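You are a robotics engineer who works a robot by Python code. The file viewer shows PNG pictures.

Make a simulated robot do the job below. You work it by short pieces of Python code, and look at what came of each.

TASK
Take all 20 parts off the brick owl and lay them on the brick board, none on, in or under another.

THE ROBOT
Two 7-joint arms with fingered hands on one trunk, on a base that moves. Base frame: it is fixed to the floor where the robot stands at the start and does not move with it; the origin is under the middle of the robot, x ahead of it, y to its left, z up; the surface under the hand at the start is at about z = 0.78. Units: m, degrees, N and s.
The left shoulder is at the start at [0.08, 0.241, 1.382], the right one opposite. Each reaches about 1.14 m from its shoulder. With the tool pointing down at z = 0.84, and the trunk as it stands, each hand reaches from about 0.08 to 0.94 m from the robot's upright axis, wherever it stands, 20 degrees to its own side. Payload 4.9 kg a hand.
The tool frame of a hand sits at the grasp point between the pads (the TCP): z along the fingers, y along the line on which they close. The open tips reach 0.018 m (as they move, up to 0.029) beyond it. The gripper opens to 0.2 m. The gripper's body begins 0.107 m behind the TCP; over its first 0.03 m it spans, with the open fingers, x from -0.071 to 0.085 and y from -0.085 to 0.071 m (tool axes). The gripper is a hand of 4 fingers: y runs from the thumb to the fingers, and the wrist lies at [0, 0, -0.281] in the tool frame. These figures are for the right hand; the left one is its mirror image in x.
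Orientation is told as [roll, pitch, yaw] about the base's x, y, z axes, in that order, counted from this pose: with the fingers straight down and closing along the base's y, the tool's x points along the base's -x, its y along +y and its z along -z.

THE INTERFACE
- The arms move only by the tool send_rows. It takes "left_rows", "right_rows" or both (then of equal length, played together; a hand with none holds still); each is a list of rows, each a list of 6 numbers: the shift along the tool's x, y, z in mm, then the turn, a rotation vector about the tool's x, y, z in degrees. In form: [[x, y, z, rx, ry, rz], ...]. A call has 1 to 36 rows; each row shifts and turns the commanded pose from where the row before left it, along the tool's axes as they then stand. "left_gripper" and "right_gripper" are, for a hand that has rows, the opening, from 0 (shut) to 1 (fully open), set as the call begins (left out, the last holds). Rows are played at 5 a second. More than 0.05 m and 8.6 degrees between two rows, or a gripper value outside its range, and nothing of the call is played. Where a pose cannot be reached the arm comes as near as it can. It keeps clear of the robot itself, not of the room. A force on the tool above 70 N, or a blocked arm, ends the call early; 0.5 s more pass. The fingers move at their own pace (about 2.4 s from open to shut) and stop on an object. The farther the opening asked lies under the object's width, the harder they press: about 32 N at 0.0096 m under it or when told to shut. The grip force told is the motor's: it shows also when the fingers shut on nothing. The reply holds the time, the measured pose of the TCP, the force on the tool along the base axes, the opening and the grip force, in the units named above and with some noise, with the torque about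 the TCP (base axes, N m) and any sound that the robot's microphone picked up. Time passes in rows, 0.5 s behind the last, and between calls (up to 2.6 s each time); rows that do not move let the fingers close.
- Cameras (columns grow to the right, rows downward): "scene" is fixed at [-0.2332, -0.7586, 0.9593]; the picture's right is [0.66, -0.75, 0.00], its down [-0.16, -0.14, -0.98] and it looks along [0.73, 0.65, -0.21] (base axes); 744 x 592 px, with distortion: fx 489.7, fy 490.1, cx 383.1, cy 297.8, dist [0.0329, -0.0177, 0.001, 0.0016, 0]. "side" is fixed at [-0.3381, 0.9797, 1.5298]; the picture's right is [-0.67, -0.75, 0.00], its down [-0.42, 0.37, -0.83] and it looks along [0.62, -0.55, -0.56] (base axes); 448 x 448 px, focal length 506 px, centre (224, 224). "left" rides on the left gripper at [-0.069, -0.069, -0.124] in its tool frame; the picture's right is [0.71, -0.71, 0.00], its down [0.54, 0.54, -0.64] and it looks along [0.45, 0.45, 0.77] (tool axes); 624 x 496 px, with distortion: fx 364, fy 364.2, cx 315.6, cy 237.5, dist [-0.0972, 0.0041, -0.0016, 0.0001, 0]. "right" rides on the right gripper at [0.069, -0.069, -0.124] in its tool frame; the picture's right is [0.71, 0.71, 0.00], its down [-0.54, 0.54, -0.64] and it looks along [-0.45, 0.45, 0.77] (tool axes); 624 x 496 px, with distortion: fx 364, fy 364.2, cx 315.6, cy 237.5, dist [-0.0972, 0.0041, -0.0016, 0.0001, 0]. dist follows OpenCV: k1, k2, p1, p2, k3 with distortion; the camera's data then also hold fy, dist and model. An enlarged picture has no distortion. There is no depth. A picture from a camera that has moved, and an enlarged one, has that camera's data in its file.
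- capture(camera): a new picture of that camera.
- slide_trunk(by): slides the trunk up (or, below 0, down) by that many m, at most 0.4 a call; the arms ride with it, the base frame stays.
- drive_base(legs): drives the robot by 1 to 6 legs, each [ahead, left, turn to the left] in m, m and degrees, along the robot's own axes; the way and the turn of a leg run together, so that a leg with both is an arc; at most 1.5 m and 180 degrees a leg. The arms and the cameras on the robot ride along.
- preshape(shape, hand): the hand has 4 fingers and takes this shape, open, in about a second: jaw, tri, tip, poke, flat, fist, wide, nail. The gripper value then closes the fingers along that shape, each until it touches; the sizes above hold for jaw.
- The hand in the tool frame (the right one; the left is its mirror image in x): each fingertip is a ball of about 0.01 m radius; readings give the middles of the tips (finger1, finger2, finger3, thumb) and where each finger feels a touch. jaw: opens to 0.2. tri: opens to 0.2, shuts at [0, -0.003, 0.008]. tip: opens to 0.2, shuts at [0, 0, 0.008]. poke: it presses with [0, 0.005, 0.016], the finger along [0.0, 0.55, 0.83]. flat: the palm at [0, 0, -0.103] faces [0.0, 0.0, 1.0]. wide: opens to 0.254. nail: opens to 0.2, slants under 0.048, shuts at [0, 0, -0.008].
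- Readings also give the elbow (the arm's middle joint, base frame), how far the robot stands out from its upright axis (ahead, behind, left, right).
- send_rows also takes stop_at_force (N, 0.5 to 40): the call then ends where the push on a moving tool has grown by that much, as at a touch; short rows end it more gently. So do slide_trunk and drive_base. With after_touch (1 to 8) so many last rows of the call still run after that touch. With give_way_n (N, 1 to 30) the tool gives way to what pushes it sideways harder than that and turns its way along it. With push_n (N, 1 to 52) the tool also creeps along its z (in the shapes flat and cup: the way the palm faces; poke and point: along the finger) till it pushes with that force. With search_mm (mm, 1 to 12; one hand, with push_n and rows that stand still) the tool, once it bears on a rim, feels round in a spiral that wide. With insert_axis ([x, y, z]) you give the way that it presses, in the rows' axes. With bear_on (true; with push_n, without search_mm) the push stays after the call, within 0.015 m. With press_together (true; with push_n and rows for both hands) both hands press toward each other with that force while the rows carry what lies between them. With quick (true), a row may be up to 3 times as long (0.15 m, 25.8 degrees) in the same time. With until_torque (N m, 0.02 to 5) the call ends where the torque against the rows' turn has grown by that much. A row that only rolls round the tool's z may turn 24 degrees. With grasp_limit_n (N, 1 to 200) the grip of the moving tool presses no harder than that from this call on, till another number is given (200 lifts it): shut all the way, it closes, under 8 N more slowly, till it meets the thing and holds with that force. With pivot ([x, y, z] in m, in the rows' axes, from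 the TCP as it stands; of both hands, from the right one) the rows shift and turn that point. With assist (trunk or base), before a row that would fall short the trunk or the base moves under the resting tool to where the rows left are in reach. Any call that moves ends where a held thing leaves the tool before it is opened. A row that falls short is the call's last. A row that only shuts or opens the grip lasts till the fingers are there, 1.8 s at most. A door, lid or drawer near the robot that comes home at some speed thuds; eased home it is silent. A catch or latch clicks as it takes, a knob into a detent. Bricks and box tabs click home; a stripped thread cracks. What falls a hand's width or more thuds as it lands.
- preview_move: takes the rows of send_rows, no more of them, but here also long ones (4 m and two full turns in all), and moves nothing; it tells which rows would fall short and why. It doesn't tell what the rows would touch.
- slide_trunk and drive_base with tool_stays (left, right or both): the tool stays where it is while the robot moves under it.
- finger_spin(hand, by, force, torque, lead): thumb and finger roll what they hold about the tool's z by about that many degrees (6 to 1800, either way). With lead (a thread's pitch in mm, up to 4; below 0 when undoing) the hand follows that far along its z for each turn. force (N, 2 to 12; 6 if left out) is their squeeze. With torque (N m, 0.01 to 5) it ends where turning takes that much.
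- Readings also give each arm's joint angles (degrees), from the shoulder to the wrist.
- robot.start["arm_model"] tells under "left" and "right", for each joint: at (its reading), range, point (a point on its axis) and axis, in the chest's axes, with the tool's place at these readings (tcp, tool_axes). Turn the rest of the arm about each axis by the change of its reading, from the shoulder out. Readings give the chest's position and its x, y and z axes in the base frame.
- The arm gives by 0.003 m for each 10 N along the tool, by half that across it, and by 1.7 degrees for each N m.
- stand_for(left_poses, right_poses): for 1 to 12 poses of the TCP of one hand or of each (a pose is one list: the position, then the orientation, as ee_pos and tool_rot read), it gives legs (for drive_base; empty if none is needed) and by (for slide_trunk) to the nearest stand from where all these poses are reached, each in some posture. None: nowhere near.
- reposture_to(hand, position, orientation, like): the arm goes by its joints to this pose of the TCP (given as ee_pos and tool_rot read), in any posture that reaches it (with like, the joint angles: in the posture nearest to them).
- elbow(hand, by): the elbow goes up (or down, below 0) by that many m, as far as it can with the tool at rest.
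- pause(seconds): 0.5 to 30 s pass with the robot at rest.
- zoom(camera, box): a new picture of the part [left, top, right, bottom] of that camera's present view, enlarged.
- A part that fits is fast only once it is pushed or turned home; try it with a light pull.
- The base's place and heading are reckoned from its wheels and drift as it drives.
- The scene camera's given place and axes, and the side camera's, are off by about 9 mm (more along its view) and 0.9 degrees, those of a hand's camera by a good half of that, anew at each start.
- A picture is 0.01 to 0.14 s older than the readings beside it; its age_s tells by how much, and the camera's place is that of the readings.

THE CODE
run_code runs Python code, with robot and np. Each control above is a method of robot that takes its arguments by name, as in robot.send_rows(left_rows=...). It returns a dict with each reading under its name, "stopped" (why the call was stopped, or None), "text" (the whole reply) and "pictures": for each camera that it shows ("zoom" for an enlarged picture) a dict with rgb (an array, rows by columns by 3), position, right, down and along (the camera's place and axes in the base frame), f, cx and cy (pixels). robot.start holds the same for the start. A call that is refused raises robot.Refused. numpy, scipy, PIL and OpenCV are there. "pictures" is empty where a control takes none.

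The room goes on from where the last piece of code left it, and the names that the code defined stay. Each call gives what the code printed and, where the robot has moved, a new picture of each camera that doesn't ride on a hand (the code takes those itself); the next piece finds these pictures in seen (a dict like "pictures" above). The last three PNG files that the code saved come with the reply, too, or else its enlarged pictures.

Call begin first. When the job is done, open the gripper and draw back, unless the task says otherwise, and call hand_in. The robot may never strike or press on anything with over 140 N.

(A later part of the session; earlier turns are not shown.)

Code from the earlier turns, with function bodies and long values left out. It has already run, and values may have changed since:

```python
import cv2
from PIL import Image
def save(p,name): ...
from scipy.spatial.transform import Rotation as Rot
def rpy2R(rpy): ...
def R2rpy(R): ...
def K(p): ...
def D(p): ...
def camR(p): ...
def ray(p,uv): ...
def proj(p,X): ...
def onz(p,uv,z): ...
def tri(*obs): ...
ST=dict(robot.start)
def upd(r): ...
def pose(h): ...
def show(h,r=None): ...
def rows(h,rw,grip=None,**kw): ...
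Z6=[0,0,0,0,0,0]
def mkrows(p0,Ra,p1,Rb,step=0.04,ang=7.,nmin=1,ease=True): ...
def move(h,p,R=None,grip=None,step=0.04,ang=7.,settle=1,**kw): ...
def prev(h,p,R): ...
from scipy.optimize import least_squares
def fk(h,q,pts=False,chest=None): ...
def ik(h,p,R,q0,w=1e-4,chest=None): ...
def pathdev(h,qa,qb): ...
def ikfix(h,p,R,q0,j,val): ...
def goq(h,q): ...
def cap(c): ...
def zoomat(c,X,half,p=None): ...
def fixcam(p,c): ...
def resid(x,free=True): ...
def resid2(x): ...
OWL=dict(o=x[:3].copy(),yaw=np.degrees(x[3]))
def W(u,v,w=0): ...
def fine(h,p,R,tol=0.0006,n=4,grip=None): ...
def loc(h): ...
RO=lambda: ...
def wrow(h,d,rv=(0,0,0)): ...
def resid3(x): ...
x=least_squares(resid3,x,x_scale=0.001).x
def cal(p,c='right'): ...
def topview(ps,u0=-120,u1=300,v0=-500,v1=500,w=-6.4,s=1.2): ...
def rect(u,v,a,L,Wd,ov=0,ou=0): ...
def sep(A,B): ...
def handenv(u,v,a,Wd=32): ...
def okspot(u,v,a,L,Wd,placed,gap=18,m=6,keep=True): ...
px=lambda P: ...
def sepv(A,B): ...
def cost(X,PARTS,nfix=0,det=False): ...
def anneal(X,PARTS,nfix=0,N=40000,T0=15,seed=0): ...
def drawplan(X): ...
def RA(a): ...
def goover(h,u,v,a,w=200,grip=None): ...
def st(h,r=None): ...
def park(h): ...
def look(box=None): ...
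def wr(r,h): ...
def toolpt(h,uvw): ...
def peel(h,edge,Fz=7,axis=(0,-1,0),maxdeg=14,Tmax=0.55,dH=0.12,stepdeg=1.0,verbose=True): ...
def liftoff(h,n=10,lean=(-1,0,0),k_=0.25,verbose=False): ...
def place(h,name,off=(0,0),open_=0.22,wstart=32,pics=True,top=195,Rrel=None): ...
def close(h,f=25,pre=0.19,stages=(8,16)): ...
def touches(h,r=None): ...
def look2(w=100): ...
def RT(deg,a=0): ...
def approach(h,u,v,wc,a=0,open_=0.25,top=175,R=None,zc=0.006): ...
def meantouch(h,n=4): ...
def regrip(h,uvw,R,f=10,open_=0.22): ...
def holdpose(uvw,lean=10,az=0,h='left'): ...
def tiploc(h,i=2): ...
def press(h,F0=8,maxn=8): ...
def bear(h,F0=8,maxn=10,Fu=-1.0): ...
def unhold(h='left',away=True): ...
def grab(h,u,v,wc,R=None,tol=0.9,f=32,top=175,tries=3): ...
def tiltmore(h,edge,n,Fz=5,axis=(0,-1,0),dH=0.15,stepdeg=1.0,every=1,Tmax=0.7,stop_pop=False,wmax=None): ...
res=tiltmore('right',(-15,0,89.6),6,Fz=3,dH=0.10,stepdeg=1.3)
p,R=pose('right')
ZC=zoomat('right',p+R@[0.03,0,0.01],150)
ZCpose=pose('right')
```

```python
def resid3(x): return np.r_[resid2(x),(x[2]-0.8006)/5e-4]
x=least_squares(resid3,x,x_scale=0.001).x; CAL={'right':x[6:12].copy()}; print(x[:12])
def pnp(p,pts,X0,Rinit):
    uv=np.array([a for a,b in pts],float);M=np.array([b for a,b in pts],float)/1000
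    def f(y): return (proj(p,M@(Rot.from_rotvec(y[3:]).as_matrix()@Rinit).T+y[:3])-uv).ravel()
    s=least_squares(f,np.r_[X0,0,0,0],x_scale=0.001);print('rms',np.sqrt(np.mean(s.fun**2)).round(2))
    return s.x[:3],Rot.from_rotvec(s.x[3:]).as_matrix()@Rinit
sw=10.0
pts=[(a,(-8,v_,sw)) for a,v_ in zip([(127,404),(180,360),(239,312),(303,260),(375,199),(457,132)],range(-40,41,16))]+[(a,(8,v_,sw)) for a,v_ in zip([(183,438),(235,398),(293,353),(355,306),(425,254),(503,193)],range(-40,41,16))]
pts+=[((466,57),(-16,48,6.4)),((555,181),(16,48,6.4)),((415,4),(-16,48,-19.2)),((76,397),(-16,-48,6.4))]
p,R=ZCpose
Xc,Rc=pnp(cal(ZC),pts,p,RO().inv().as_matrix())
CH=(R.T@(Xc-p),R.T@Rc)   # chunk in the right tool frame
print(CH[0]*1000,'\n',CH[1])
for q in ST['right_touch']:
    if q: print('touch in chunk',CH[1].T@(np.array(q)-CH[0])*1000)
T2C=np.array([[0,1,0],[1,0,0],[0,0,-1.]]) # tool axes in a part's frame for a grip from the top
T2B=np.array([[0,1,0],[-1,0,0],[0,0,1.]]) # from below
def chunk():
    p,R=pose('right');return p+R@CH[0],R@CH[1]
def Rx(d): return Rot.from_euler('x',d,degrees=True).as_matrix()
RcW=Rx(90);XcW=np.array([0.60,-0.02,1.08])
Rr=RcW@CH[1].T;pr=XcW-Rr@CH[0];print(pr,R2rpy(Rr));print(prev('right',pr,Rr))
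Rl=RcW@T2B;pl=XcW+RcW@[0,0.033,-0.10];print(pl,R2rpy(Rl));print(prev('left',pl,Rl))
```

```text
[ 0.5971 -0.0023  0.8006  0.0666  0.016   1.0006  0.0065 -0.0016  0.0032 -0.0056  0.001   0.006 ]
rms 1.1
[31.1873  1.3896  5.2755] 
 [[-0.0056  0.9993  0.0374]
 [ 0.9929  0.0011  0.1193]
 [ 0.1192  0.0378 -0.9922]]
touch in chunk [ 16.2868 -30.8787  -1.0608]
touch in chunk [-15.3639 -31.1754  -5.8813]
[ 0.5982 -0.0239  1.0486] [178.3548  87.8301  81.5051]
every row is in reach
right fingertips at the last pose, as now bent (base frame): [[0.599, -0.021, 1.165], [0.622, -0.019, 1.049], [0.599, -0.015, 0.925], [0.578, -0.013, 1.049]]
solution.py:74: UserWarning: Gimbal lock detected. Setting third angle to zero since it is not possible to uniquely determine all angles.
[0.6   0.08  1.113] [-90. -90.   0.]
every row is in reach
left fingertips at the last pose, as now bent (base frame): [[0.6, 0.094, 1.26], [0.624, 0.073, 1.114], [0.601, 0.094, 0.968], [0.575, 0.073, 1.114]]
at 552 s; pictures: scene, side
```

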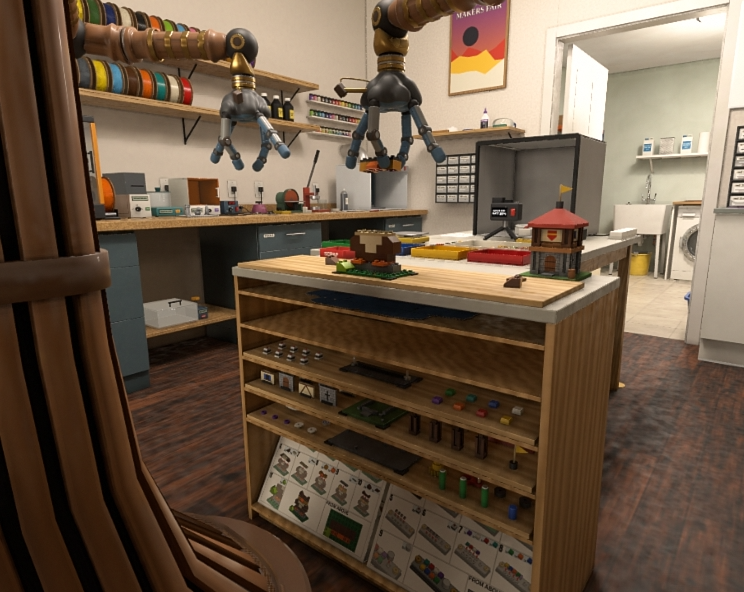

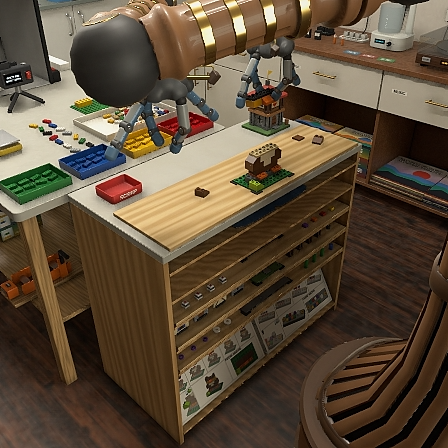

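```python
import warnings;warnings.filterwarnings('ignore')
XcW=np.array([0.60,-0.02,1.10])
Rr=RcW@CH[1].T;pr=XcW-Rr@CH[0]
move('right',pr,Rr,ang=5,settle=2);fine('right',pr,Rr);print(ST['right_joint angles'],ST['right_elbow']);st('right')
Rl=RcW@T2B;pl=XcW+RcW@[0,0.033,-0.09]
move('left',pl,Rl,grip=0.26,settle=3);print(ST['left_joint angles'],ST['left_elbow']);st('left')
print(chunk())
ZL=zoomat('left',chunk()[0],150);ZLpose=pose('left');ZLch=chunk()
p,R=pose('right');ZC=zoomat('right',p+R@[0.03,0,0.01],150);ZCpose=pose('right')
```

```text
[77.7, 23.2, -90.2, 99.7, 111.9, -66.5, 8.3] [0.159, -0.4017, 1.0354]
r 560.6 uvw [  0.9 -23.2 272.4] rot [173.1, 88.0, 76.0] F [-0.3  0.5 -0. ] T [0.   0.02 0.  ] w 0.0272 g 31.7 tips [[21.9, 7.5], [-21.5, 7.3]] 
[70.6, 33.6, -82.7, 100.7, 120.1, -71.0, 13.2] [0.2029, 0.4643, 1.0773]
l 565.1 uvw [  9.7  71.7 337.4] rot [160.7, -89.7, 109.4] F [0.2 0.  0.1] T [-0.04 -0.01  0.04] w 0.0515 g 0.0 tips [[35.6, 8.3], [-36.1, 8.2]] 
(array([ 0.5998, -0.022 ,  1.1007]), array([[ 1.    , -0.0026, -0.0044],
       [-0.0044,  0.0035, -1.    ],
       [ 0.0026,  1.    ,  0.0035]]))
at 565 s; pictures: scene, side, 732_zoom.png, 734_zoom.png
```

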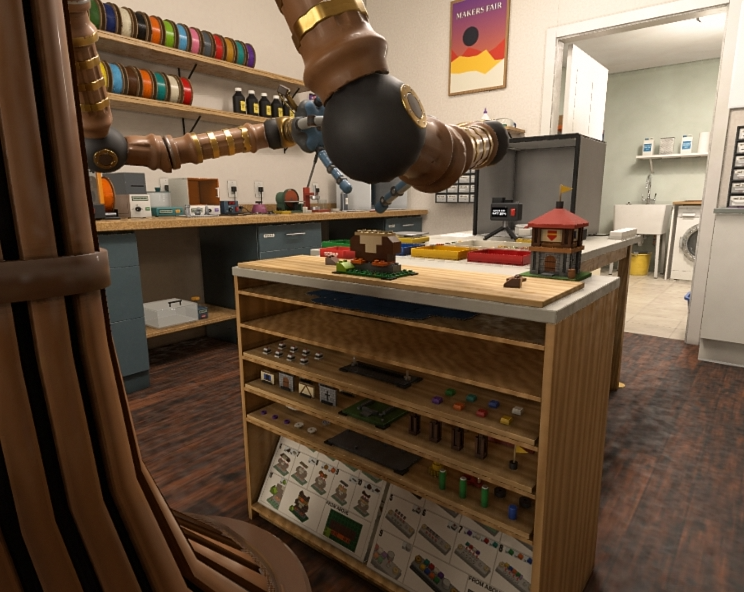

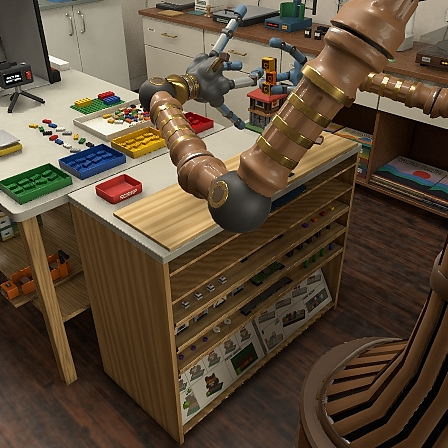

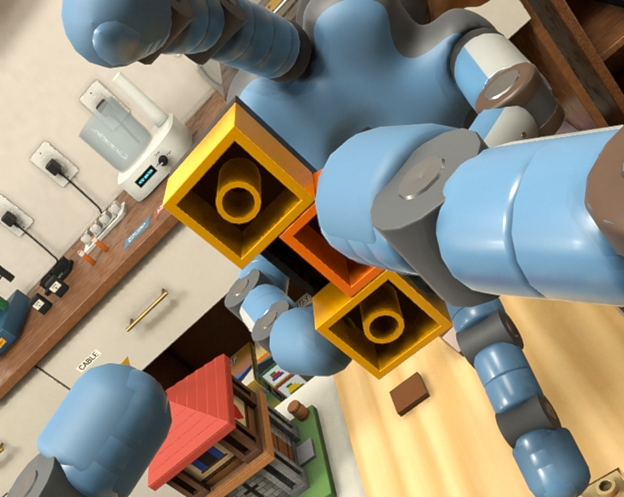

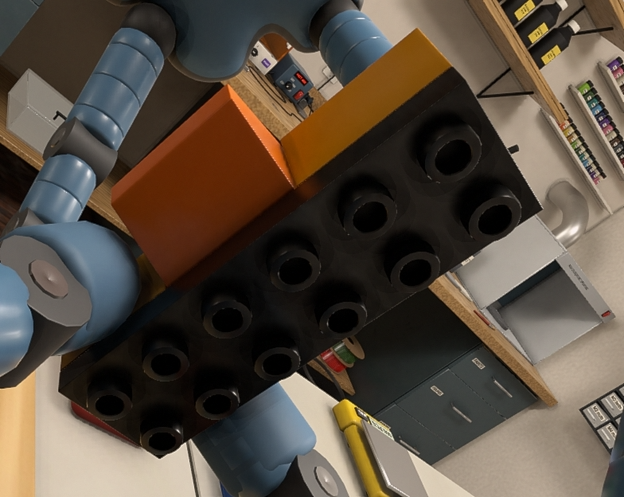

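```python
pts=[(a,(-8,v_,sw)) for a,v_ in zip([(110,403),(166,362),(228,316),(296,268),(370,214),(454,152)],range(-40,41,16))]+[(a,(8,v_,sw)) for a,v_ in zip([(162,441),(217,404),(277,363),(343,319),(415,269),(496,217)],range(-40,41,16))]
pts+=[((462,78),(-16,48,6.4)),((542,209),(16,48,6.4)),((417,28),(-16,48,-19.2)),((58,393),(-16,-48,6.4))]
p,R=ZCpose
Xc,Rc=pnp(cal(ZC),pts,chunk()[0],chunk()[1]);CH=(R.T@(Xc-p),R.T@Rc);print(CH[0]*1000,'\n',CH[1]);print(Xc,Rc)
ptsL=[((236,103),(-16,48,-19.2)),((163,203),(16,48,-19.2)),((242,268),(16,16,-19.2)),((313,301),(16,-16,-19.2)),((380,378),(16,-48,-19.2)),((453,326),(-16,-48,-19.2)),((279,235),(0,16,-19.2)),((350,296),(0,-16,-19.2))]
Xl,Rll=pnp(ZL,ptsL,Xc,Rc);print(Xl,Rll)
print('ochreL centre by right',Xc+Rc@[0,0.032,-0.0096],'by left',Xl+Rll@[0,0.032,-0.0096])
```

```text
rms 1.23
[28.2901  1.8704  5.629 ] 
 [[-0.067   0.9969  0.0409]
 [ 0.9949  0.0637  0.0781]
 [ 0.0753  0.0459 -0.9961]]
[ 0.6003 -0.0216  1.0978] [[ 0.9971  0.0605 -0.0458]
 [-0.0461  0.0039 -0.9989]
 [-0.0603  0.9982  0.0067]]
rms 6.88
[ 0.5899 -0.0172  1.1087] [[ 0.9971  0.0387 -0.0654]
 [-0.0653 -0.0046 -0.9979]
 [-0.039   0.9992 -0.002 ]]
ochreL centre by right [ 0.6027 -0.0119  1.1297] by left [ 0.5917 -0.0078  1.1407]
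at 565 s; pictures: none, as the robot has not moved
```

```python
ptsL[3]=((315,327),(16,-16,-19.2))
Xl,Rll=pnp(ZL,ptsL,Xc,Rc);print(Xl,Rll)
print('ochreL centre by right',Xc+Rc@[0,0.032,-0.0096],'by left',Xl+Rll@[0,0.032,-0.0096])
d=camR(ZL)@(Xl+Rll@[0,0.032,-0.0096]-(Xc+Rc@[0,0.032,-0.0096]));print('diff in left cam axes',d)
```

```text
rms 3.35
[ 0.5921 -0.0142  1.1094] [[ 0.9965  0.0272  0.0792]
 [ 0.0791  0.0019 -0.9969]
 [-0.0272  0.9996 -0.0002]]
ochreL centre by right [ 0.6027 -0.0119  1.1297] by left [ 0.5923 -0.0046  1.1414]
diff in left cam axes [-0.001  -0.0074 -0.0157]
at 565 s; pictures: none, as the robot has not moved
```

```python
def cpose(uvw,Trel):
    X_,R_=chunk();R=R_@Trel;return X_+R_@(np.array(uvw)/1000)-R[:,2]*0.008,R
def ctouch(h,r=None):
    t=(r or ST).get(h+'_touch');p,R=pose(h);X_,R_=chunk()
    return [(R_.T@(p+R@np.array(q)-X_)*1000).round(1).tolist() for q in t if q is not None] if t else None
def cst(r):
    X_,R_=chunk();out=f"t {r['time_s']}"
    for h in('left','right'):
        F=R_.T@np.array(r.get(h+'_mean force',r[h+'_contact_force']));T=R_.T@np.array(r[h+'_wrist_torque'])
        out+=f" | {h[0]} F {F.round(1)} T {T.round(2)} w {r[h+'_grip_width']} tch {ctouch(h,r)}"
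    print(out,[l[:100] for l in r['text'].split('\n') if 'stopped' in l or 'heard' in l or not l.split(':')[0] in r] or '')
p,R=cpose((0,33,-40),T2B);r=move('left',p,R,step=0.015,settle=2,stop_at_force=3);fine('left',p,R,tol=0.001,n=2);cst(ST)
p,R=cpose((0,33,-11),T2B);r=move('left',p,R,step=0.006,settle=2,stop_at_force=2.5);cst(r)
if not r['stopped']: fine('left',p,R,tol=0.001,n=2)
print(chunk()[1].T@(pose('left')[0]-chunk()[0])*1000)
zoomat('left',p,150);zoomat('right',p,150);zoomat('side',p,45)
```

```text
t 567.9 | l F [0.  0.2 0.3] T [ 0.03  0.   -0.01] w 0.0515 tch [[-1.6, -121.3, -58.1]] | r F [ 0.4 -0.2 -0.1] T [-0.02 -0.   -0.01] w 0.0273 tch [[16.0, -27.7, -0.5], [-15.1, -29.0, -4.0]] 
t 570.0 | l F [-0.  -0.1  0.3] T [ 0.03 -0.02 -0.  ] w 0.0515 tch None | r F [ 0.1 -0.3 -0.3] T [ 0.02 -0.01 -0.03] w 0.0273 tch [[16.1, -30.1, -0.5], [-14.5, -30.9, -4.8]] 
[  0.2341  32.383  -19.0259]
at 572 s; pictures: scene, side, 741_zoom.png, 743_zoom.png, 745_zoom.png
```

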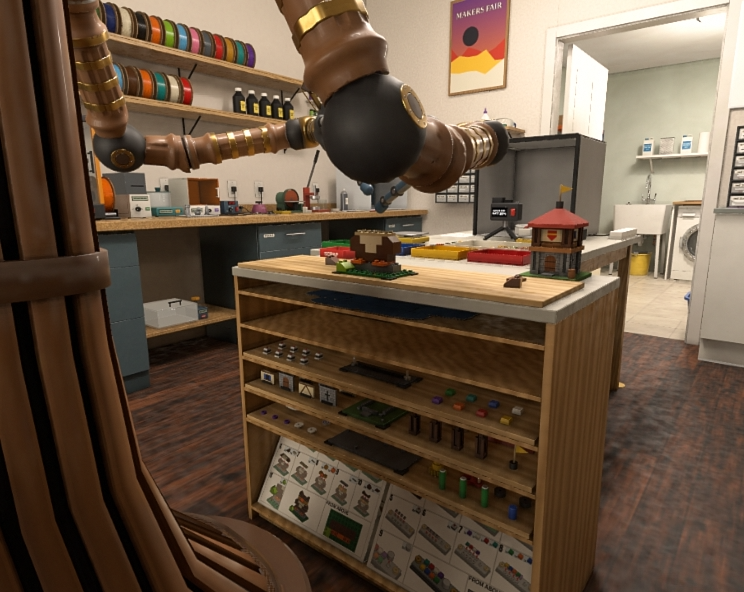

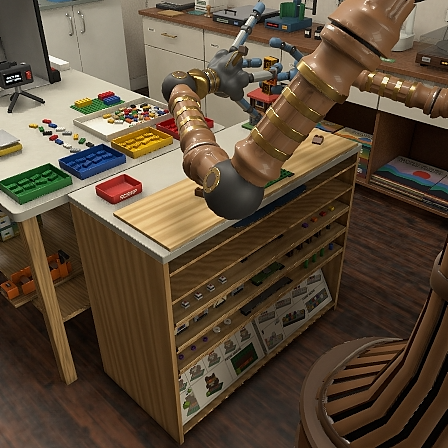

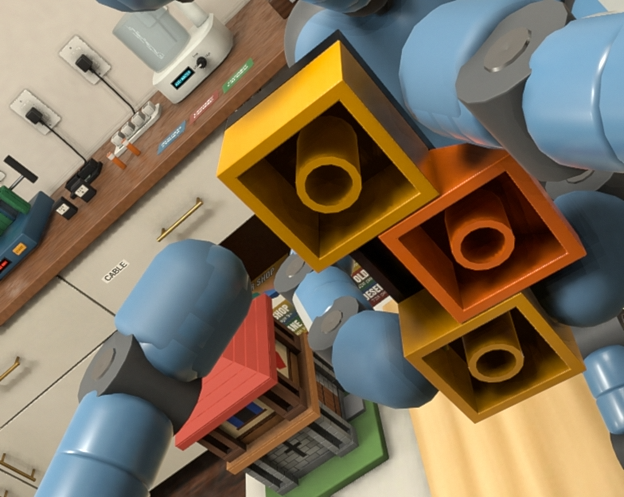

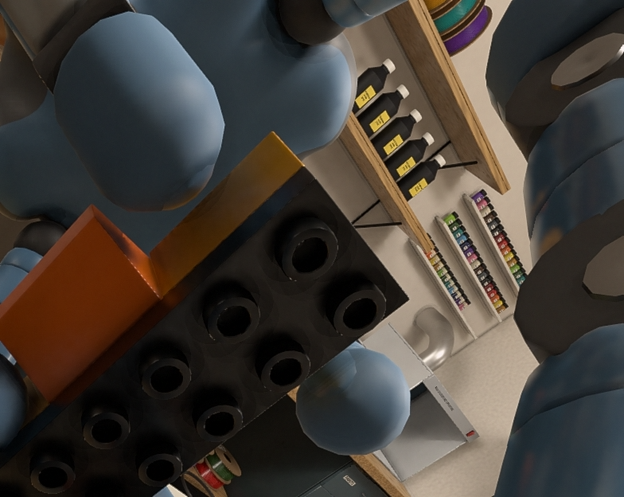

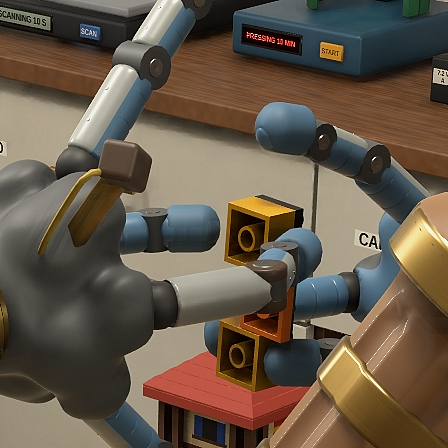

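```python
r=rows('left',[Z6],grip=0.2);cst(r)
for g in(5,10):
    r=rows('left',[Z6]*3,grip=0.0,grasp_limit_n=g);cst(r)
zoomat('left',p,150);zoomat('right',p,150);zoomat('side',p,45)
```

```text
t 573.2 | l F [-0.2 -0.1  0.1] T [-0.03 -0.   -0.01] w 0.0389 tch None | r F [ 0.3 -0.3 -0.1] T [0.03 0.02 0.02] w 0.0273 tch [[15.9, -26.7, -1.1], [-14.8, -28.9, -5.0]] 
t 574.7 | l F [-0.3  0.1  0.1] T [-0.    0.   -0.01] w 0.0282 tch [[14.3, 33.3, -10.8], [-18.4, 32.2, -10.9]] | r F [ 0.1 -0.2  0. ] T [-0.    0.   -0.04] w 0.0273 tch [[15.4, -28.5, -1.3], [-15.0, -29.6, -4.7]] 
t 575.5 | l F [-0.4 -0.2  0. ] T [-0.04  0.02  0.  ] w 0.0285 tch [[13.8, 32.7, -10.9], [-17.9, 33.1, -12.5]] | r F [ 0.4 -0.  -0.5] T [-0.    0.   -0.02] w 0.0273 tch [[16.0, -28.3, -0.9], [-14.6, -28.9, -4.8]]
at 576 s; pictures: scene, side, 751_zoom.png, 753_zoom.png, 755_zoom.png
```

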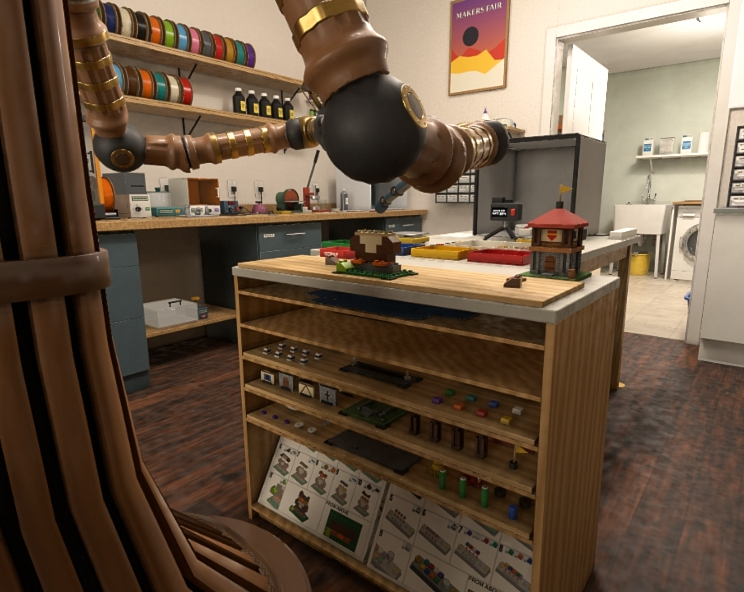

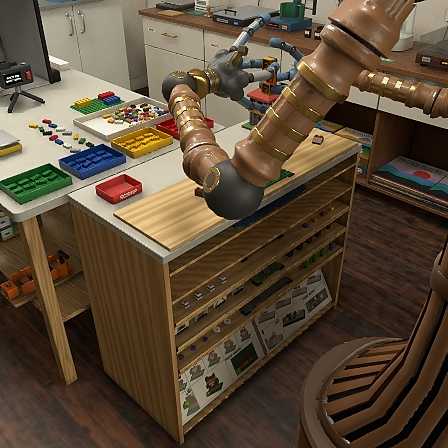

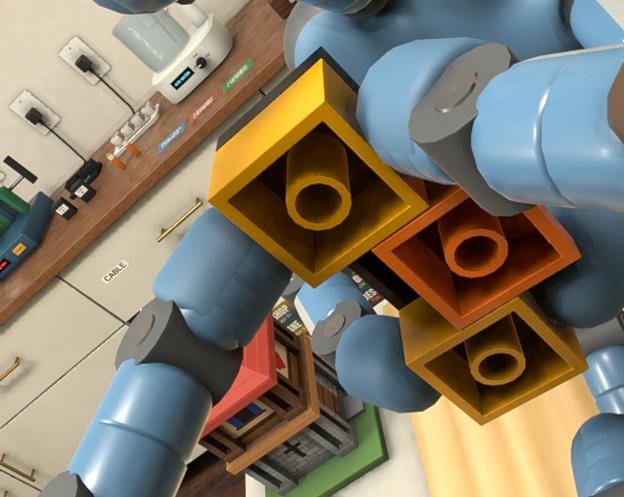

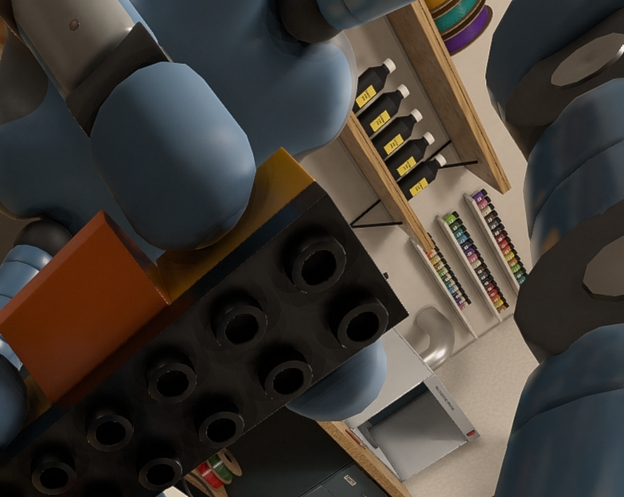

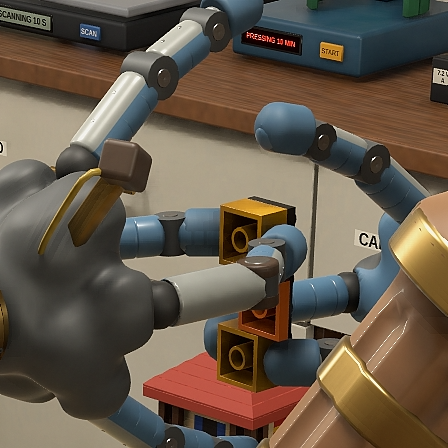

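```python
def airpeel(hinge,axis,n,stepdeg=1.5,Fw=-0.5,h='left',Tmax=0.45,every=1):
    "hinge, axis in the chunk frame; Fw: wanted force on the tool along w"
    ax=np.array(axis,float);r=rows(h,[Z6,Z6])
    for k in range(n):
        X_,R_=chunk();p,R=pose(h);F=R_.T@np.array(r[h+'_mean force'])
        d=np.clip((F-[0,0,Fw])*[0.3,0.2,0.35],-1.2,1.2)
        r=rows(h,[list(R.T@R_@d)+list(R.T@R_@ax*stepdeg),Z6,Z6],pivot=list(map(float,R.T@(X_+R_@(np.array(hinge)/1000)-p))))
        if k%every==every-1 or 'heard' in r['text'] or r['stopped']: print(k,end=' ');cst(r)
        T=R_.T@np.array(r[h+'_wrist_torque'])
        if r['stopped'] or abs(T@ax)>Tmax or any(len(ctouch(q,r) or [])<2 for q in('left','right')): print('halt');return
def airlook():
    p=chunk()[0];zoomat('left',p,150);zoomat('right',p,150);zoomat('side',p,45)
for g in(18,26):
    r=rows('left',[Z6]*2,grip=0.0,grasp_limit_n=g);cst(r)
airpeel((-18,32,0),(0,1,0),14)
airlook()
```

```text
t 576.2 | l F [-0.8 -0.   0.2] T [ 0.01 -0.02 -0.01] w 0.0282 tch [[13.9, 32.6, -11.4], [-18.0, 32.7, -11.8]] | r F [ 0.7 -0.1  0. ] T [-0.    0.   -0.05] w 0.0273 tch [[16.9, -28.4, -1.4], [-14.8, -29.8, -5.2]] 
t 576.9 | l F [-0.4  0.2  0.5] T [-0.    0.04  0.04] w 0.0285 tch [[14.3, 32.6, -11.2], [-16.7, 32.3, -11.4]] | r F [ 0.4 -0.1 -0.1] T [-0.01 -0.03 -0.04] w 0.0273 tch [[16.1, -28.5, -1.1], [-14.0, -28.9, -5.4]] 
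0 t 578.2 | l F [-0.5 -0.2  0.6] T [ 0.01 -0.02 -0.  ] w 0.0285 tch [[14.8, 32.3, -12.3], [-17.2, 32.9, -12.5]] | r F [ 1.  -0.  -0.5] T [-0.02  0.05 -0.08] w 0.0273 tch [[16.9, -28.7, -1.5], [-14.7, -29.5, -5.5]] 
1 t 579.0 | l F [-0.6  0.1 -0. ] T [-0.01 -0.06  0.03] w 0.0285 tch [[13.7, 30.5, -13.6], [-17.5, 31.2, -12.2]] | r F [ 0.5 -0.4 -0.1] T [-0.02  0.05 -0.04] w 0.0271 tch [[17.1, -27.1, -2.1], [-14.8, -29.1, -4.8]] 
2 t 579.7 | l F [-0.6  0.1  0.6] T [-0.02 -0.07  0.05] w 0.0285 tch [[14.5, 33.7, -12.7], [-16.8, 32.7, -10.6]] | r F [-0.1  0.1 -0.6] T [-0.04  0.12 -0.07] w 0.0271 tch [[17.6, -26.7, -0.9], [-14.5, -29.2, -4.9]] 
3 t 580.5 | l F [-0.4 -0.3  0.3] T [ 0.02 -0.12  0.09] w 0.0285 tch [[12.7, 33.6, -13.1], [-19.3, 33.1, -10.3]] | r F [-0.1  0.7 -0.3] T [-0.04  0.07 -0.07] w 0.0268 tch [[16.7, -27.3, -2.0], [-14.5, -29.4, -4.9]] 
4 t 581.2 | l F [ 0.  -0.1  0.4] T [-0.05 -0.15  0.02] w 0.0283 tch [[12.0, 32.1, -13.3], [-19.5, 32.5, -8.8]] | r F [ 0.2 -0.6 -0.2] T [-0.06  0.16 -0.06] w 0.0269 tch [[17.0, -27.4, -1.2], [-14.7, -29.7, -4.3]] 
5 t 582.1 | l F [-0.2 -0.2  0.1] T [ 0.01 -0.17  0.06] w 0.0283 tch [[12.4, 32.7, -13.3], [-19.3, 33.1, -9.7]] | r F [ 0.9 -0.2 -0.1] T [-0.01  0.18 -0.08] w 0.0269 tch [[16.7, -26.5, -1.5], [-15.7, -29.1, -4.6]] ['heard: pop']
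6 t 583.0 | l F [ 0.1 -0.   0.3] T [ 0.03 -0.18  0.08] w 0.0283 tch [[9.8, 33.0, -15.7], [-21.2, 32.7, -10.1]] | r F [ 0.1 -0.7 -0.4] T [ 0.03  0.14 -0.08] w 0.0269 tch [[16.6, -27.3, -1.4], [-14.6, -29.4, -4.9]] ['heard: pop']
7 t 583.9 | l F [0.  0.5 0.5] T [-0.01 -0.13  0.09] w 0.0283 tch [[10.1, 32.3, -16.0], [-21.1, 32.5, -9.8]] | r F [ 0.   0.2 -0.4] T [-0.05  0.18 -0.03] w 0.0269 tch [[16.6, -27.1, -1.9], [-14.9, -28.8, -5.0]] 
8 t 584.7 | l F [0.  0.2 0. ] T [-0.01 -0.02  0.06] w 0.0285 tch [[10.2, 32.7, -17.2], [-20.3, 32.8, -9.8]] | r F [-0.4  0.3  0.2] T [ 0.01  0.03 -0.07] w 0.0273 tch [[16.8, -27.1, -1.6], [-14.4, -28.7, -5.2]] 
9 t 585.4 | l F [-0.2 -1.5 -0.4] T [0.05 0.01 0.08] w 0.0285 tch [[10.0, 33.3, -16.1], [-19.7, 32.5, -9.0]] | r F [-0.   1.5  0.4] T [ 0.06  0.02 -0.07] w 0.0273 tch [[18.1, -27.5, -1.0], [-15.0, -28.9, -4.7]] 
10 t 586.2 | l F [ 0.4 -1.  -0.6] T [0.04 0.   0.08] w 0.0281 tch [[10.2, 32.0, -17.8], [-20.7, 32.3, -8.5]] | r F [0.1 1.2 0.3] T [ 0.01  0.07 -0.11] w 0.0273 tch [[17.0, -27.6, -1.6], [-14.7, -29.2, -4.8]] 
11 t 586.9 | l F [ 0.4 -0.3 -0.5] T [ 0.05 -0.04  0.1 ] w 0.028 tch [[9.2, 33.0, -18.6], [-19.9, 32.8, -8.2]] | r F [-0.2  0.4  0.5] T [-0.02  0.08 -0.08] w 0.0273 tch [[16.3, -27.1, -1.1], [-15.0, -29.9, -4.9]] 
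12 t 587.5 | l F [-0.   0.2 -0.5] T [-0.01 -0.07  0.07] w 0.028 tch [[8.5, 31.6, -18.6], [-21.6, 31.8, -7.9]] | r F [ 0.1 -1.5  0.7] T [-0.02  0.07 -0.09] w 0.0273 tch [[16.7, -26.8, -1.1], [-14.8, -28.8, -5.1]] 
13 t 588.4 | l F [-0.3  0.9 -0.4] T [-0.02 -0.01  0.01] w 0.0281 tch [[8.5, 31.7, -18.0], [-23.4, 31.8, -6.9]] | r F [-0.2 -0.9  0.5] T [-0.01 -0.02 -0.06] w 0.0273 tch [[16.9, -27.8, -1.3], [-14.6, -28.9, -4.8]]
at 588 s; pictures: scene, side, 775_zoom.png, 777_zoom.png, 779_zoom.png
```

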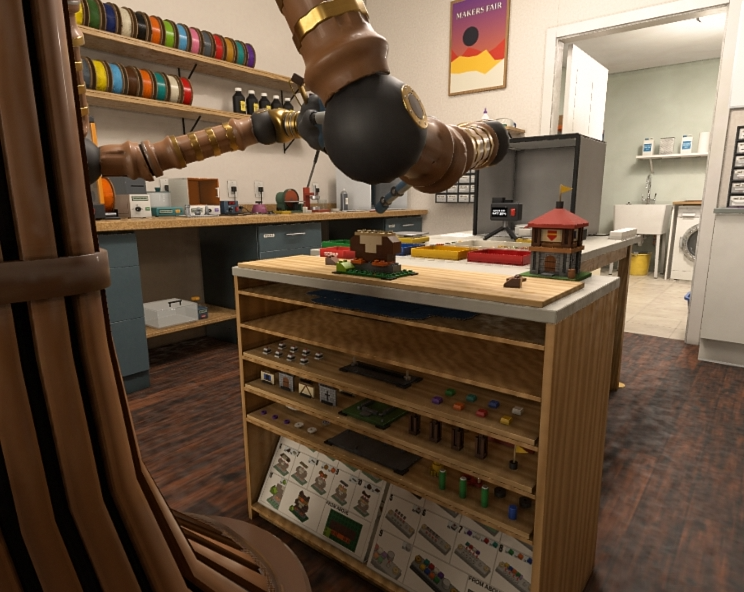

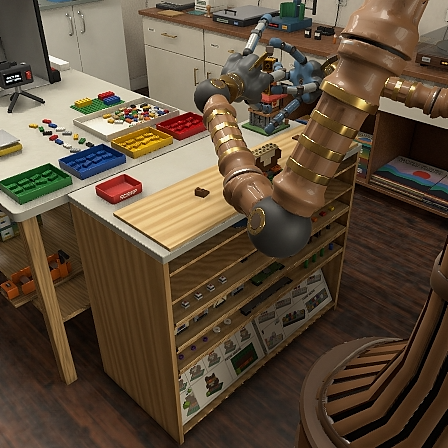

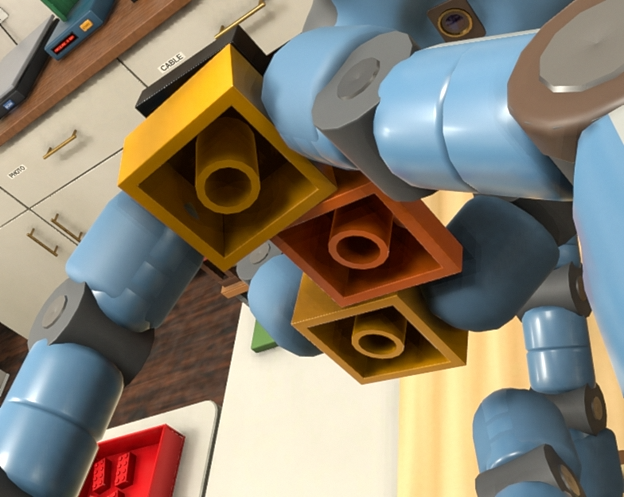

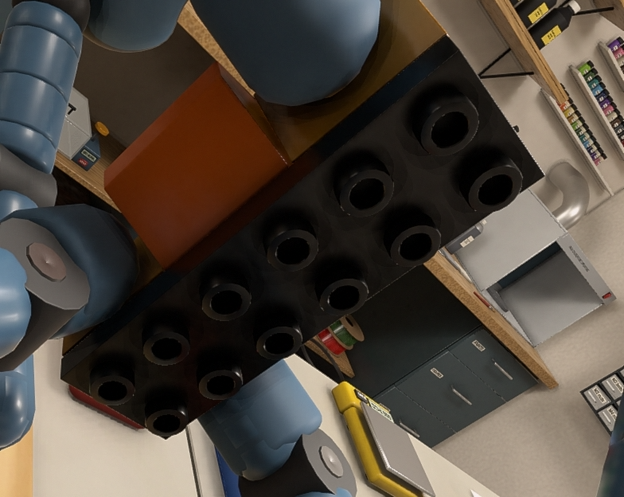

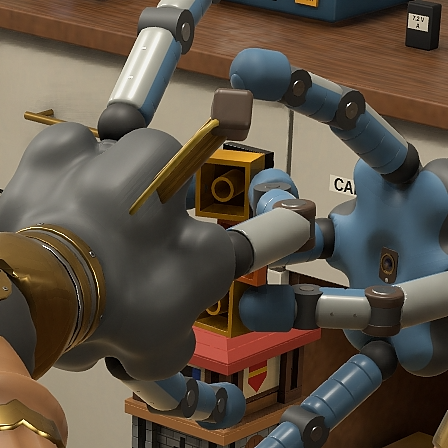

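```python
airpeel((-18,32,0),(0,1,0),4,every=2)
def airpull(dirn,n=8,h='left',Fmax=1.5):
    for k in range(n):
        X_,R_=chunk();p,R=pose(h)
        r=rows(h,[list(R.T@R_@np.array(dirn,float))+[0,0,0],Z6,Z6,Z6]);cst(r)
        if np.linalg.norm(r[h+'_mean force'])>Fmax or r['stopped']: print('resists');return False
    return True
ok=airpull((-0.3,0.2,-1.4))
airlook()
```

```text
1 t 590.4 | l F [-1.1  0.8 -0.8] T [ 0.   -0.02  0.03] w 0.0281 tch [[5.7, 31.3, -18.4], [-22.6, 31.8, -5.6]] | r F [ 0.6 -0.6  0.6] T [ 0.04  0.03 -0.06] w 0.0273 tch [[17.5, -27.6, -1.9], [-14.4, -28.9, -5.2]] 
3 t 591.8 | l F [-0.9 -0.3 -0.5] T [-0.   -0.01 -0.03] w 0.0286 tch [[3.3, 33.2, -20.6], [-23.9, 33.6, -7.0]] | r F [ 0.5 -0.5  0.4] T [ 0.01 -0.01 -0.07] w 0.0273 tch [[17.4, -27.7, -0.9], [-15.0, -28.9, -4.3]] 
t 592.7 | l F [-0.2  0.   0. ] T [-0.03 -0.04  0.02] w 0.0286 tch [[4.3, 33.6, -22.3], [-24.2, 33.5, -8.2]] | r F [ 0.3 -0.6 -0.3] T [-0.01 -0.   -0.03] w 0.0274 tch [[16.4, -26.6, -1.5], [-14.8, -28.4, -4.9]] 
t 593.6 | l F [-0.3  0.1  0.2] T [-0.    0.04  0.  ] w 0.0286 tch [[4.0, 33.0, -22.2], [-23.5, 33.3, -8.2]] | r F [-0.  -0.3 -0.2] T [-0.01 -0.04  0.01] w 0.0274 tch [[16.3, -25.0, -1.2], [-16.4, -29.0, -4.4]] 
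t 594.5 | l F [-0.3  0.1  0. ] T [-0.01  0.01 -0.01] w 0.0286 tch [[4.8, 33.7, -23.7], [-23.6, 33.4, -9.2]] | r F [ 0.1 -0.1  0.1] T [-0.    0.01  0.01] w 0.0274 tch [[16.0, -27.6, -1.1], [-15.5, -29.2, -4.9]] 
t 595.4 | l F [-0.4  0.2 -0.3] T [ 0.02  0.02 -0.03] w 0.0286 tch [[5.4, 34.0, -25.2], [-22.4, 34.6, -12.1]] | r F [-0.3 -0.3  0.2] T [0.01 0.   0.02] w 0.0274 tch [[15.8, -27.4, -1.1], [-16.0, -28.9, -5.4]] 
t 596.3 | l F [0.1 0.1 0. ] T [ 0.   -0.02 -0.  ] w 0.0286 tch [[4.4, 34.0, -27.2], [-23.3, 34.2, -13.4]] | r F [-0.1 -0.  -0.3] T [ 0.01  0.03 -0.02] w 0.0274 tch [[16.6, -26.6, -1.1], [-15.6, -29.9, -5.1]] 
t 597.2 | l F [-0.2  0.3  0.1] T [ 0.   -0.02 -0.02] w 0.0286 tch [[3.3, 33.6, -28.9], [-24.1, 33.0, -14.6]] | r F [ 0.  -0.3  0.1] T [ 0.01  0.01 -0.01] w 0.0274 tch [[15.7, -29.2, -1.8], [-15.1, -29.0, -4.7]] 
t 598.2 | l F [ 0.1 -0.2  0.1] T [-0.02  0.01  0.01] w 0.0286 tch [[2.6, 35.0, -28.8], [-24.8, 34.3, -14.7]] | r F [-0.2 -0.5  0.6] T [-0.02 -0.01  0.02] w 0.0274 tch [[17.0, -28.9, -1.7], [-15.0, -29.2, -4.3]] 
t 599.1 | l F [-0.1  0.3  0.2] T [-0.03  0.02  0.01] w 0.0286 tch [[3.0, 35.3, -31.5], [-25.3, 34.7, -17.6]] | r F [ 0.1 -0.3  0.1] T [0.01 0.06 0.05] w 0.0274 tch [[15.6, -28.3, -0.9], [-14.9, -28.6, -4.5]]
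at 599 s; pictures: scene, side, 795_zoom.png, 797_zoom.png, 799_zoom.png
```

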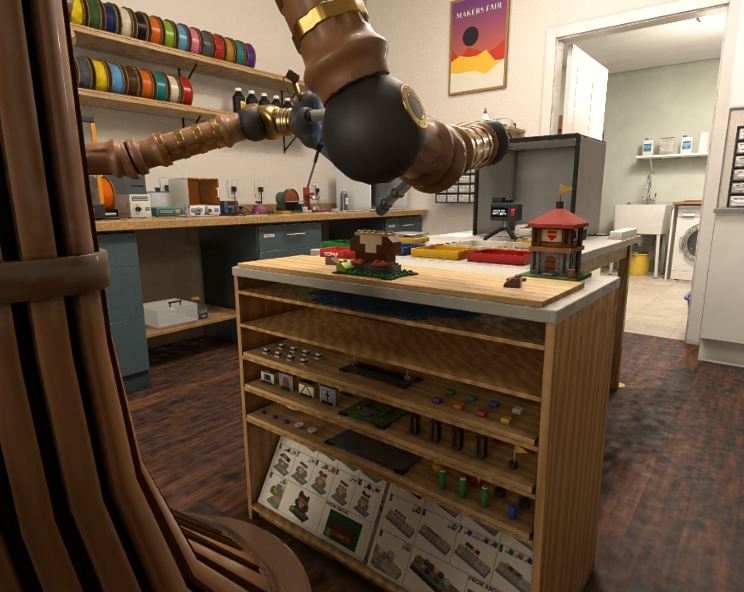

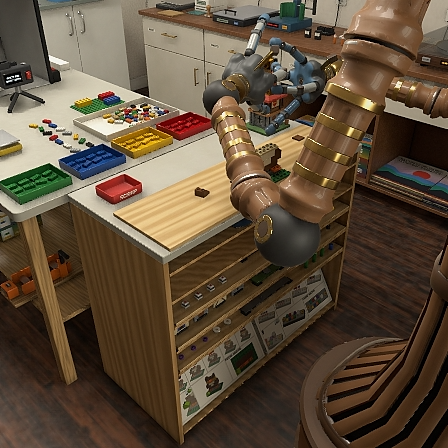

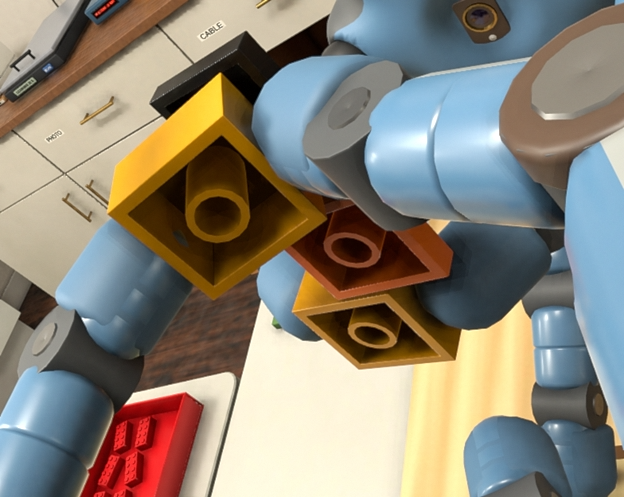

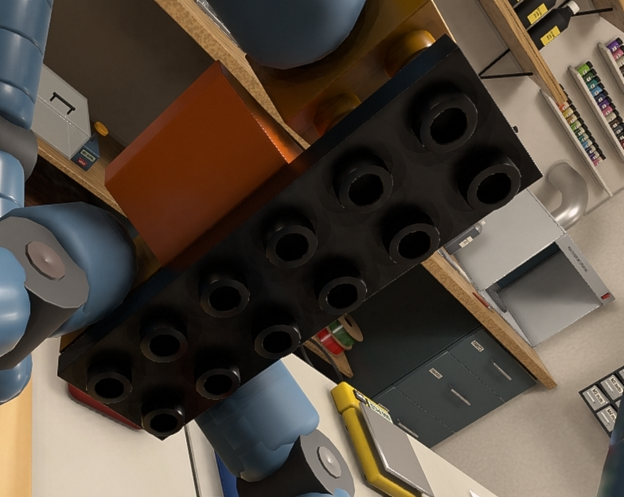

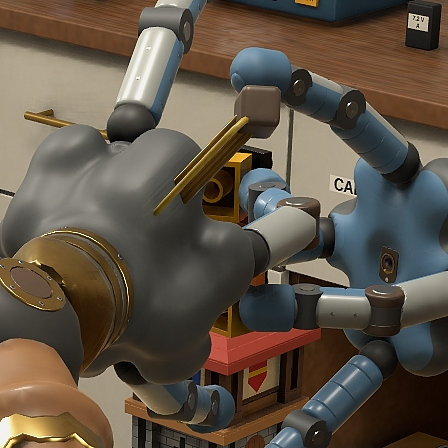

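```python
def leftout():
    p,R=pose('left');X_,R_=chunk()
    move('left',p+R_@[-0.005,0.003,-0.04],None,step=0.012,settle=0)
    p,R=pose('left');move('left',[p[0],p[1]+0.12,p[2]],None,settle=0)
    move('left',W(-10,300,270),RA(0),settle=1);print(ST['left_joint angles'],ST['left_elbow'])
leftout()
r=rows('left',[Z6]*2,grip=0.0,grasp_limit_n=15)
place('left','ochreL',wstart=40)
```

```text
[63.6, 88.2, -102.4, 121.3, 81.6, -80.0, 62.6] [0.3138, 0.6239, 1.4258]
l 617.7 uvw [  1.6 372.5  20.1] rot [0.1, 0.0, -40.5] F [-1.2 -0.1  0.8] T [-0.02  0.01 -0.04] w 0.0279 g 15.0 tips [[21.2, 7.5], [-25.2, 8.2]] ['stopped in row 12 (left hand): the force on the tool changed by as much as was asked; the commanded pose now l']
l 620.8 uvw [  0.5 372.7  83.5] rot [0.2, -0.1, -40.5] F [0.8 0.4 0.3] T [0.   0.01 0.  ] w 0.0437 g 0.0 tips [[30.9, 7.7], [-32.4, 8.6]]
at 622 s; pictures: scene, side, 814_zoom.png
```

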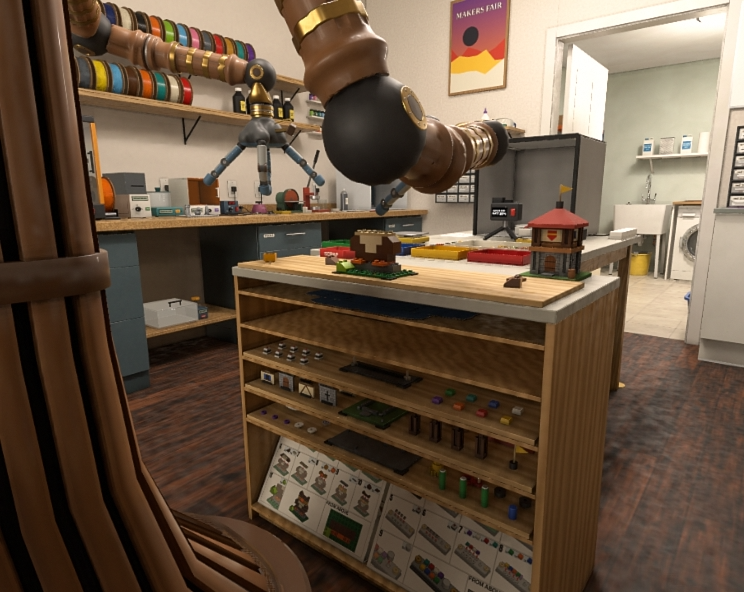

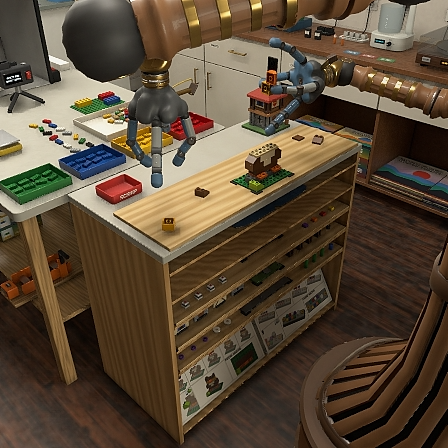

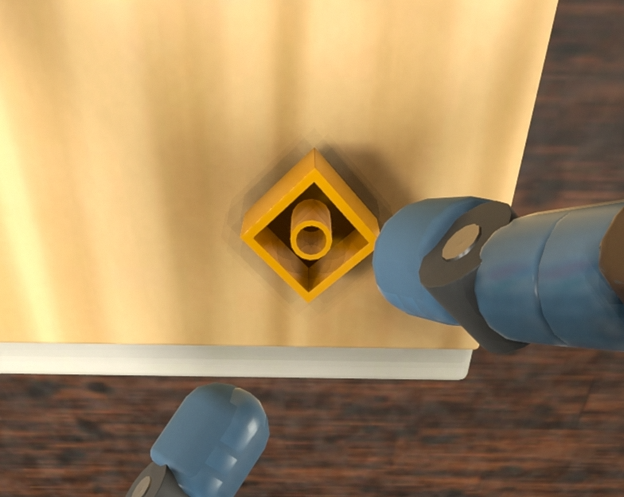

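```python
park('left')
move('right',W(60,-95,250),RA(0),ang=5,settle=3);st('right');print(ST['right_joint angles'],ST['right_elbow'])
p,R=pose('right');ZC=zoomat('right',p+R@[0.03,0,0.01],150);ZCpose=pose('right')
def overlay(pic,X_,R_,boxes,name='ov.png'):
    im=pic['rgb'].copy()
    for (u0,u1,v0,v1,w0,w1) in boxes:
        C=np.array([[a,b,c] for a in(u0,u1) for b in(v0,v1) for c in(w0,w1)])/1000
        P=proj(pic,C@R_.T+X_)
        for i in range(8):
            for j in(1,2,4):
                if not i&j: cv2.line(im,tuple(map(int,P[i].round())),tuple(map(int,P[i|j].round())),(0,255,0),1,cv2.LINE_AA)
    Image.fromarray(im).save(name)
overlay(cal(ZC),*chunk(),[(-16,16,-48,48,0,6.4)])
```

```text
r 629.5 uvw [ 57.8 -94.7 250.3] rot [0.2, 0.0, -86.3] F [ 0.1 -0.   0. ] T [-0.02  0.    0.03] w 0.0273 g 32.0 tips [[22.2, 6.9], [-21.1, 6.8]] 
[35.3, 77.1, -93.4, 102.4, 76.4, -89.3, 63.9] [0.458, -0.4553, 1.343]
at 630 s; pictures: scene, side, ov.png
```

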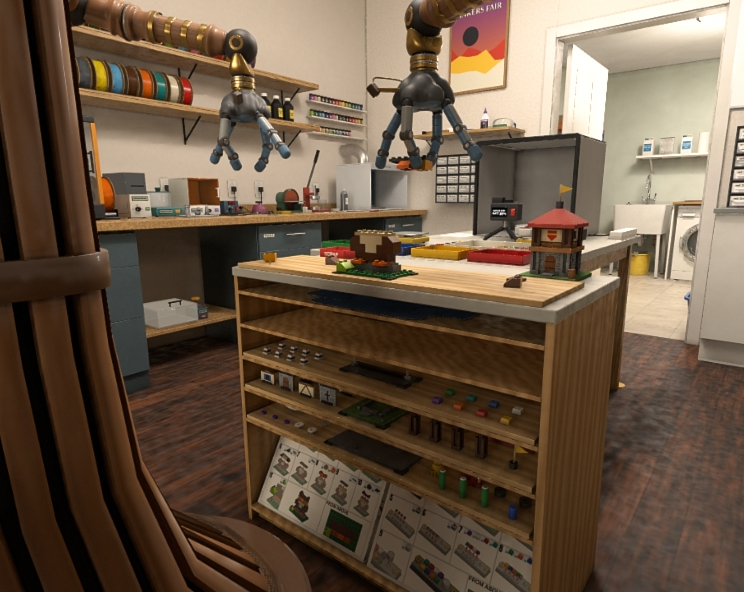

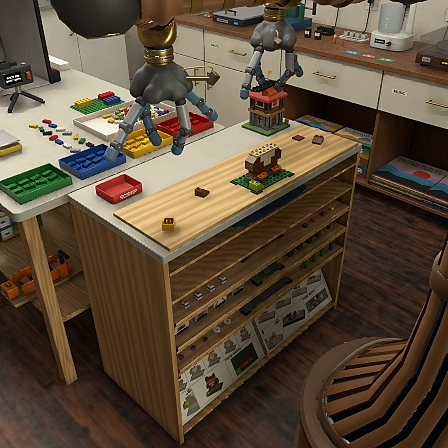

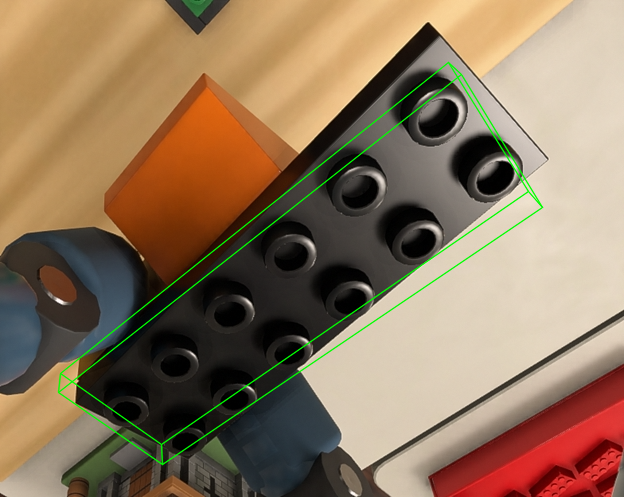

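```python
def studpts(front,rear,vs=range(-40,41,16),w=10.): return [(a,(-8,v_,w)) for a,v_ in zip(front,vs) if a]+[(a,(8,v_,w)) for a,v_ in zip(rear,vs) if a]
pts=studpts([(126,409),(175,362),(229,311),(290,252),(358,187),(437,114)],[(186,440),(234,397),(288,351),(349,298),(417,240),(494,176)])+[((440,34),(-16,48,6.4)),((549,158),(16,48,6.4)),((76,402),(-16,-48,6.4))]
p,R=ZCpose
Xc,Rc=pnp(cal(ZC),pts,*chunk());CH=(R.T@(Xc-p),R.T@Rc);print(CH[0]*1000,'\n',CH[1],ctouch('right'))
ROm=RO().inv().as_matrix()
Rr=ROm@CH[1].T
def tochunk(uvw,Rcw,**kw):
    Rr=Rcw@CH[1].T;return move('right',W(*uvw)-Rr@CH[0],Rr,**kw)
tochunk((110,-75,120),ROm,settle=0)
tochunk((110,-75,35),ROm,step=0.025,settle=2);st('right')
r=rows('right',[wrow('right',[0,0,-2.0])]*16,stop_at_force=2);st('right',r);print(RO().apply(chunk()[0]-OWL['o'])*1000)
zoomat('scene',W(110,-75,20),60)
```

```text
rms 0.99
[31.5072 -1.0358  3.7888] 
 [[ 0.0663  0.9974  0.0274]
 [ 0.993  -0.0686  0.0962]
 [ 0.0979  0.0208 -0.995 ]] [[16.2, -32.9, -2.2], [-15.1, -30.5, -5.8]]
r 633.7 uvw [ 107.9 -106.9   37.8] rot [5.8, 1.6, -89.9] F [ 0.2 -0.  -0. ] T [ 0.01 -0.02 -0.02] w 0.0273 g 32.0 tips [[22.4, 6.9], [-21.1, 6.8]] 
r 637.0 uvw [ 107.6 -107.5   17.6] rot [5.7, 1.6, -89.9] F [-0.9 -0.6 -0.4] T [-0.02  0.04  0.02] w 0.0273 g 32.2 tips [[21.9, 7.0], [-21.1, 6.8]] ['stopped in row 13 (right hand): the force on the tool changed by as much as was asked; the commanded pose now ']
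[108.9924 -75.9393  14.6083]
at 637 s; pictures: scene, side, 826_zoom.png
```

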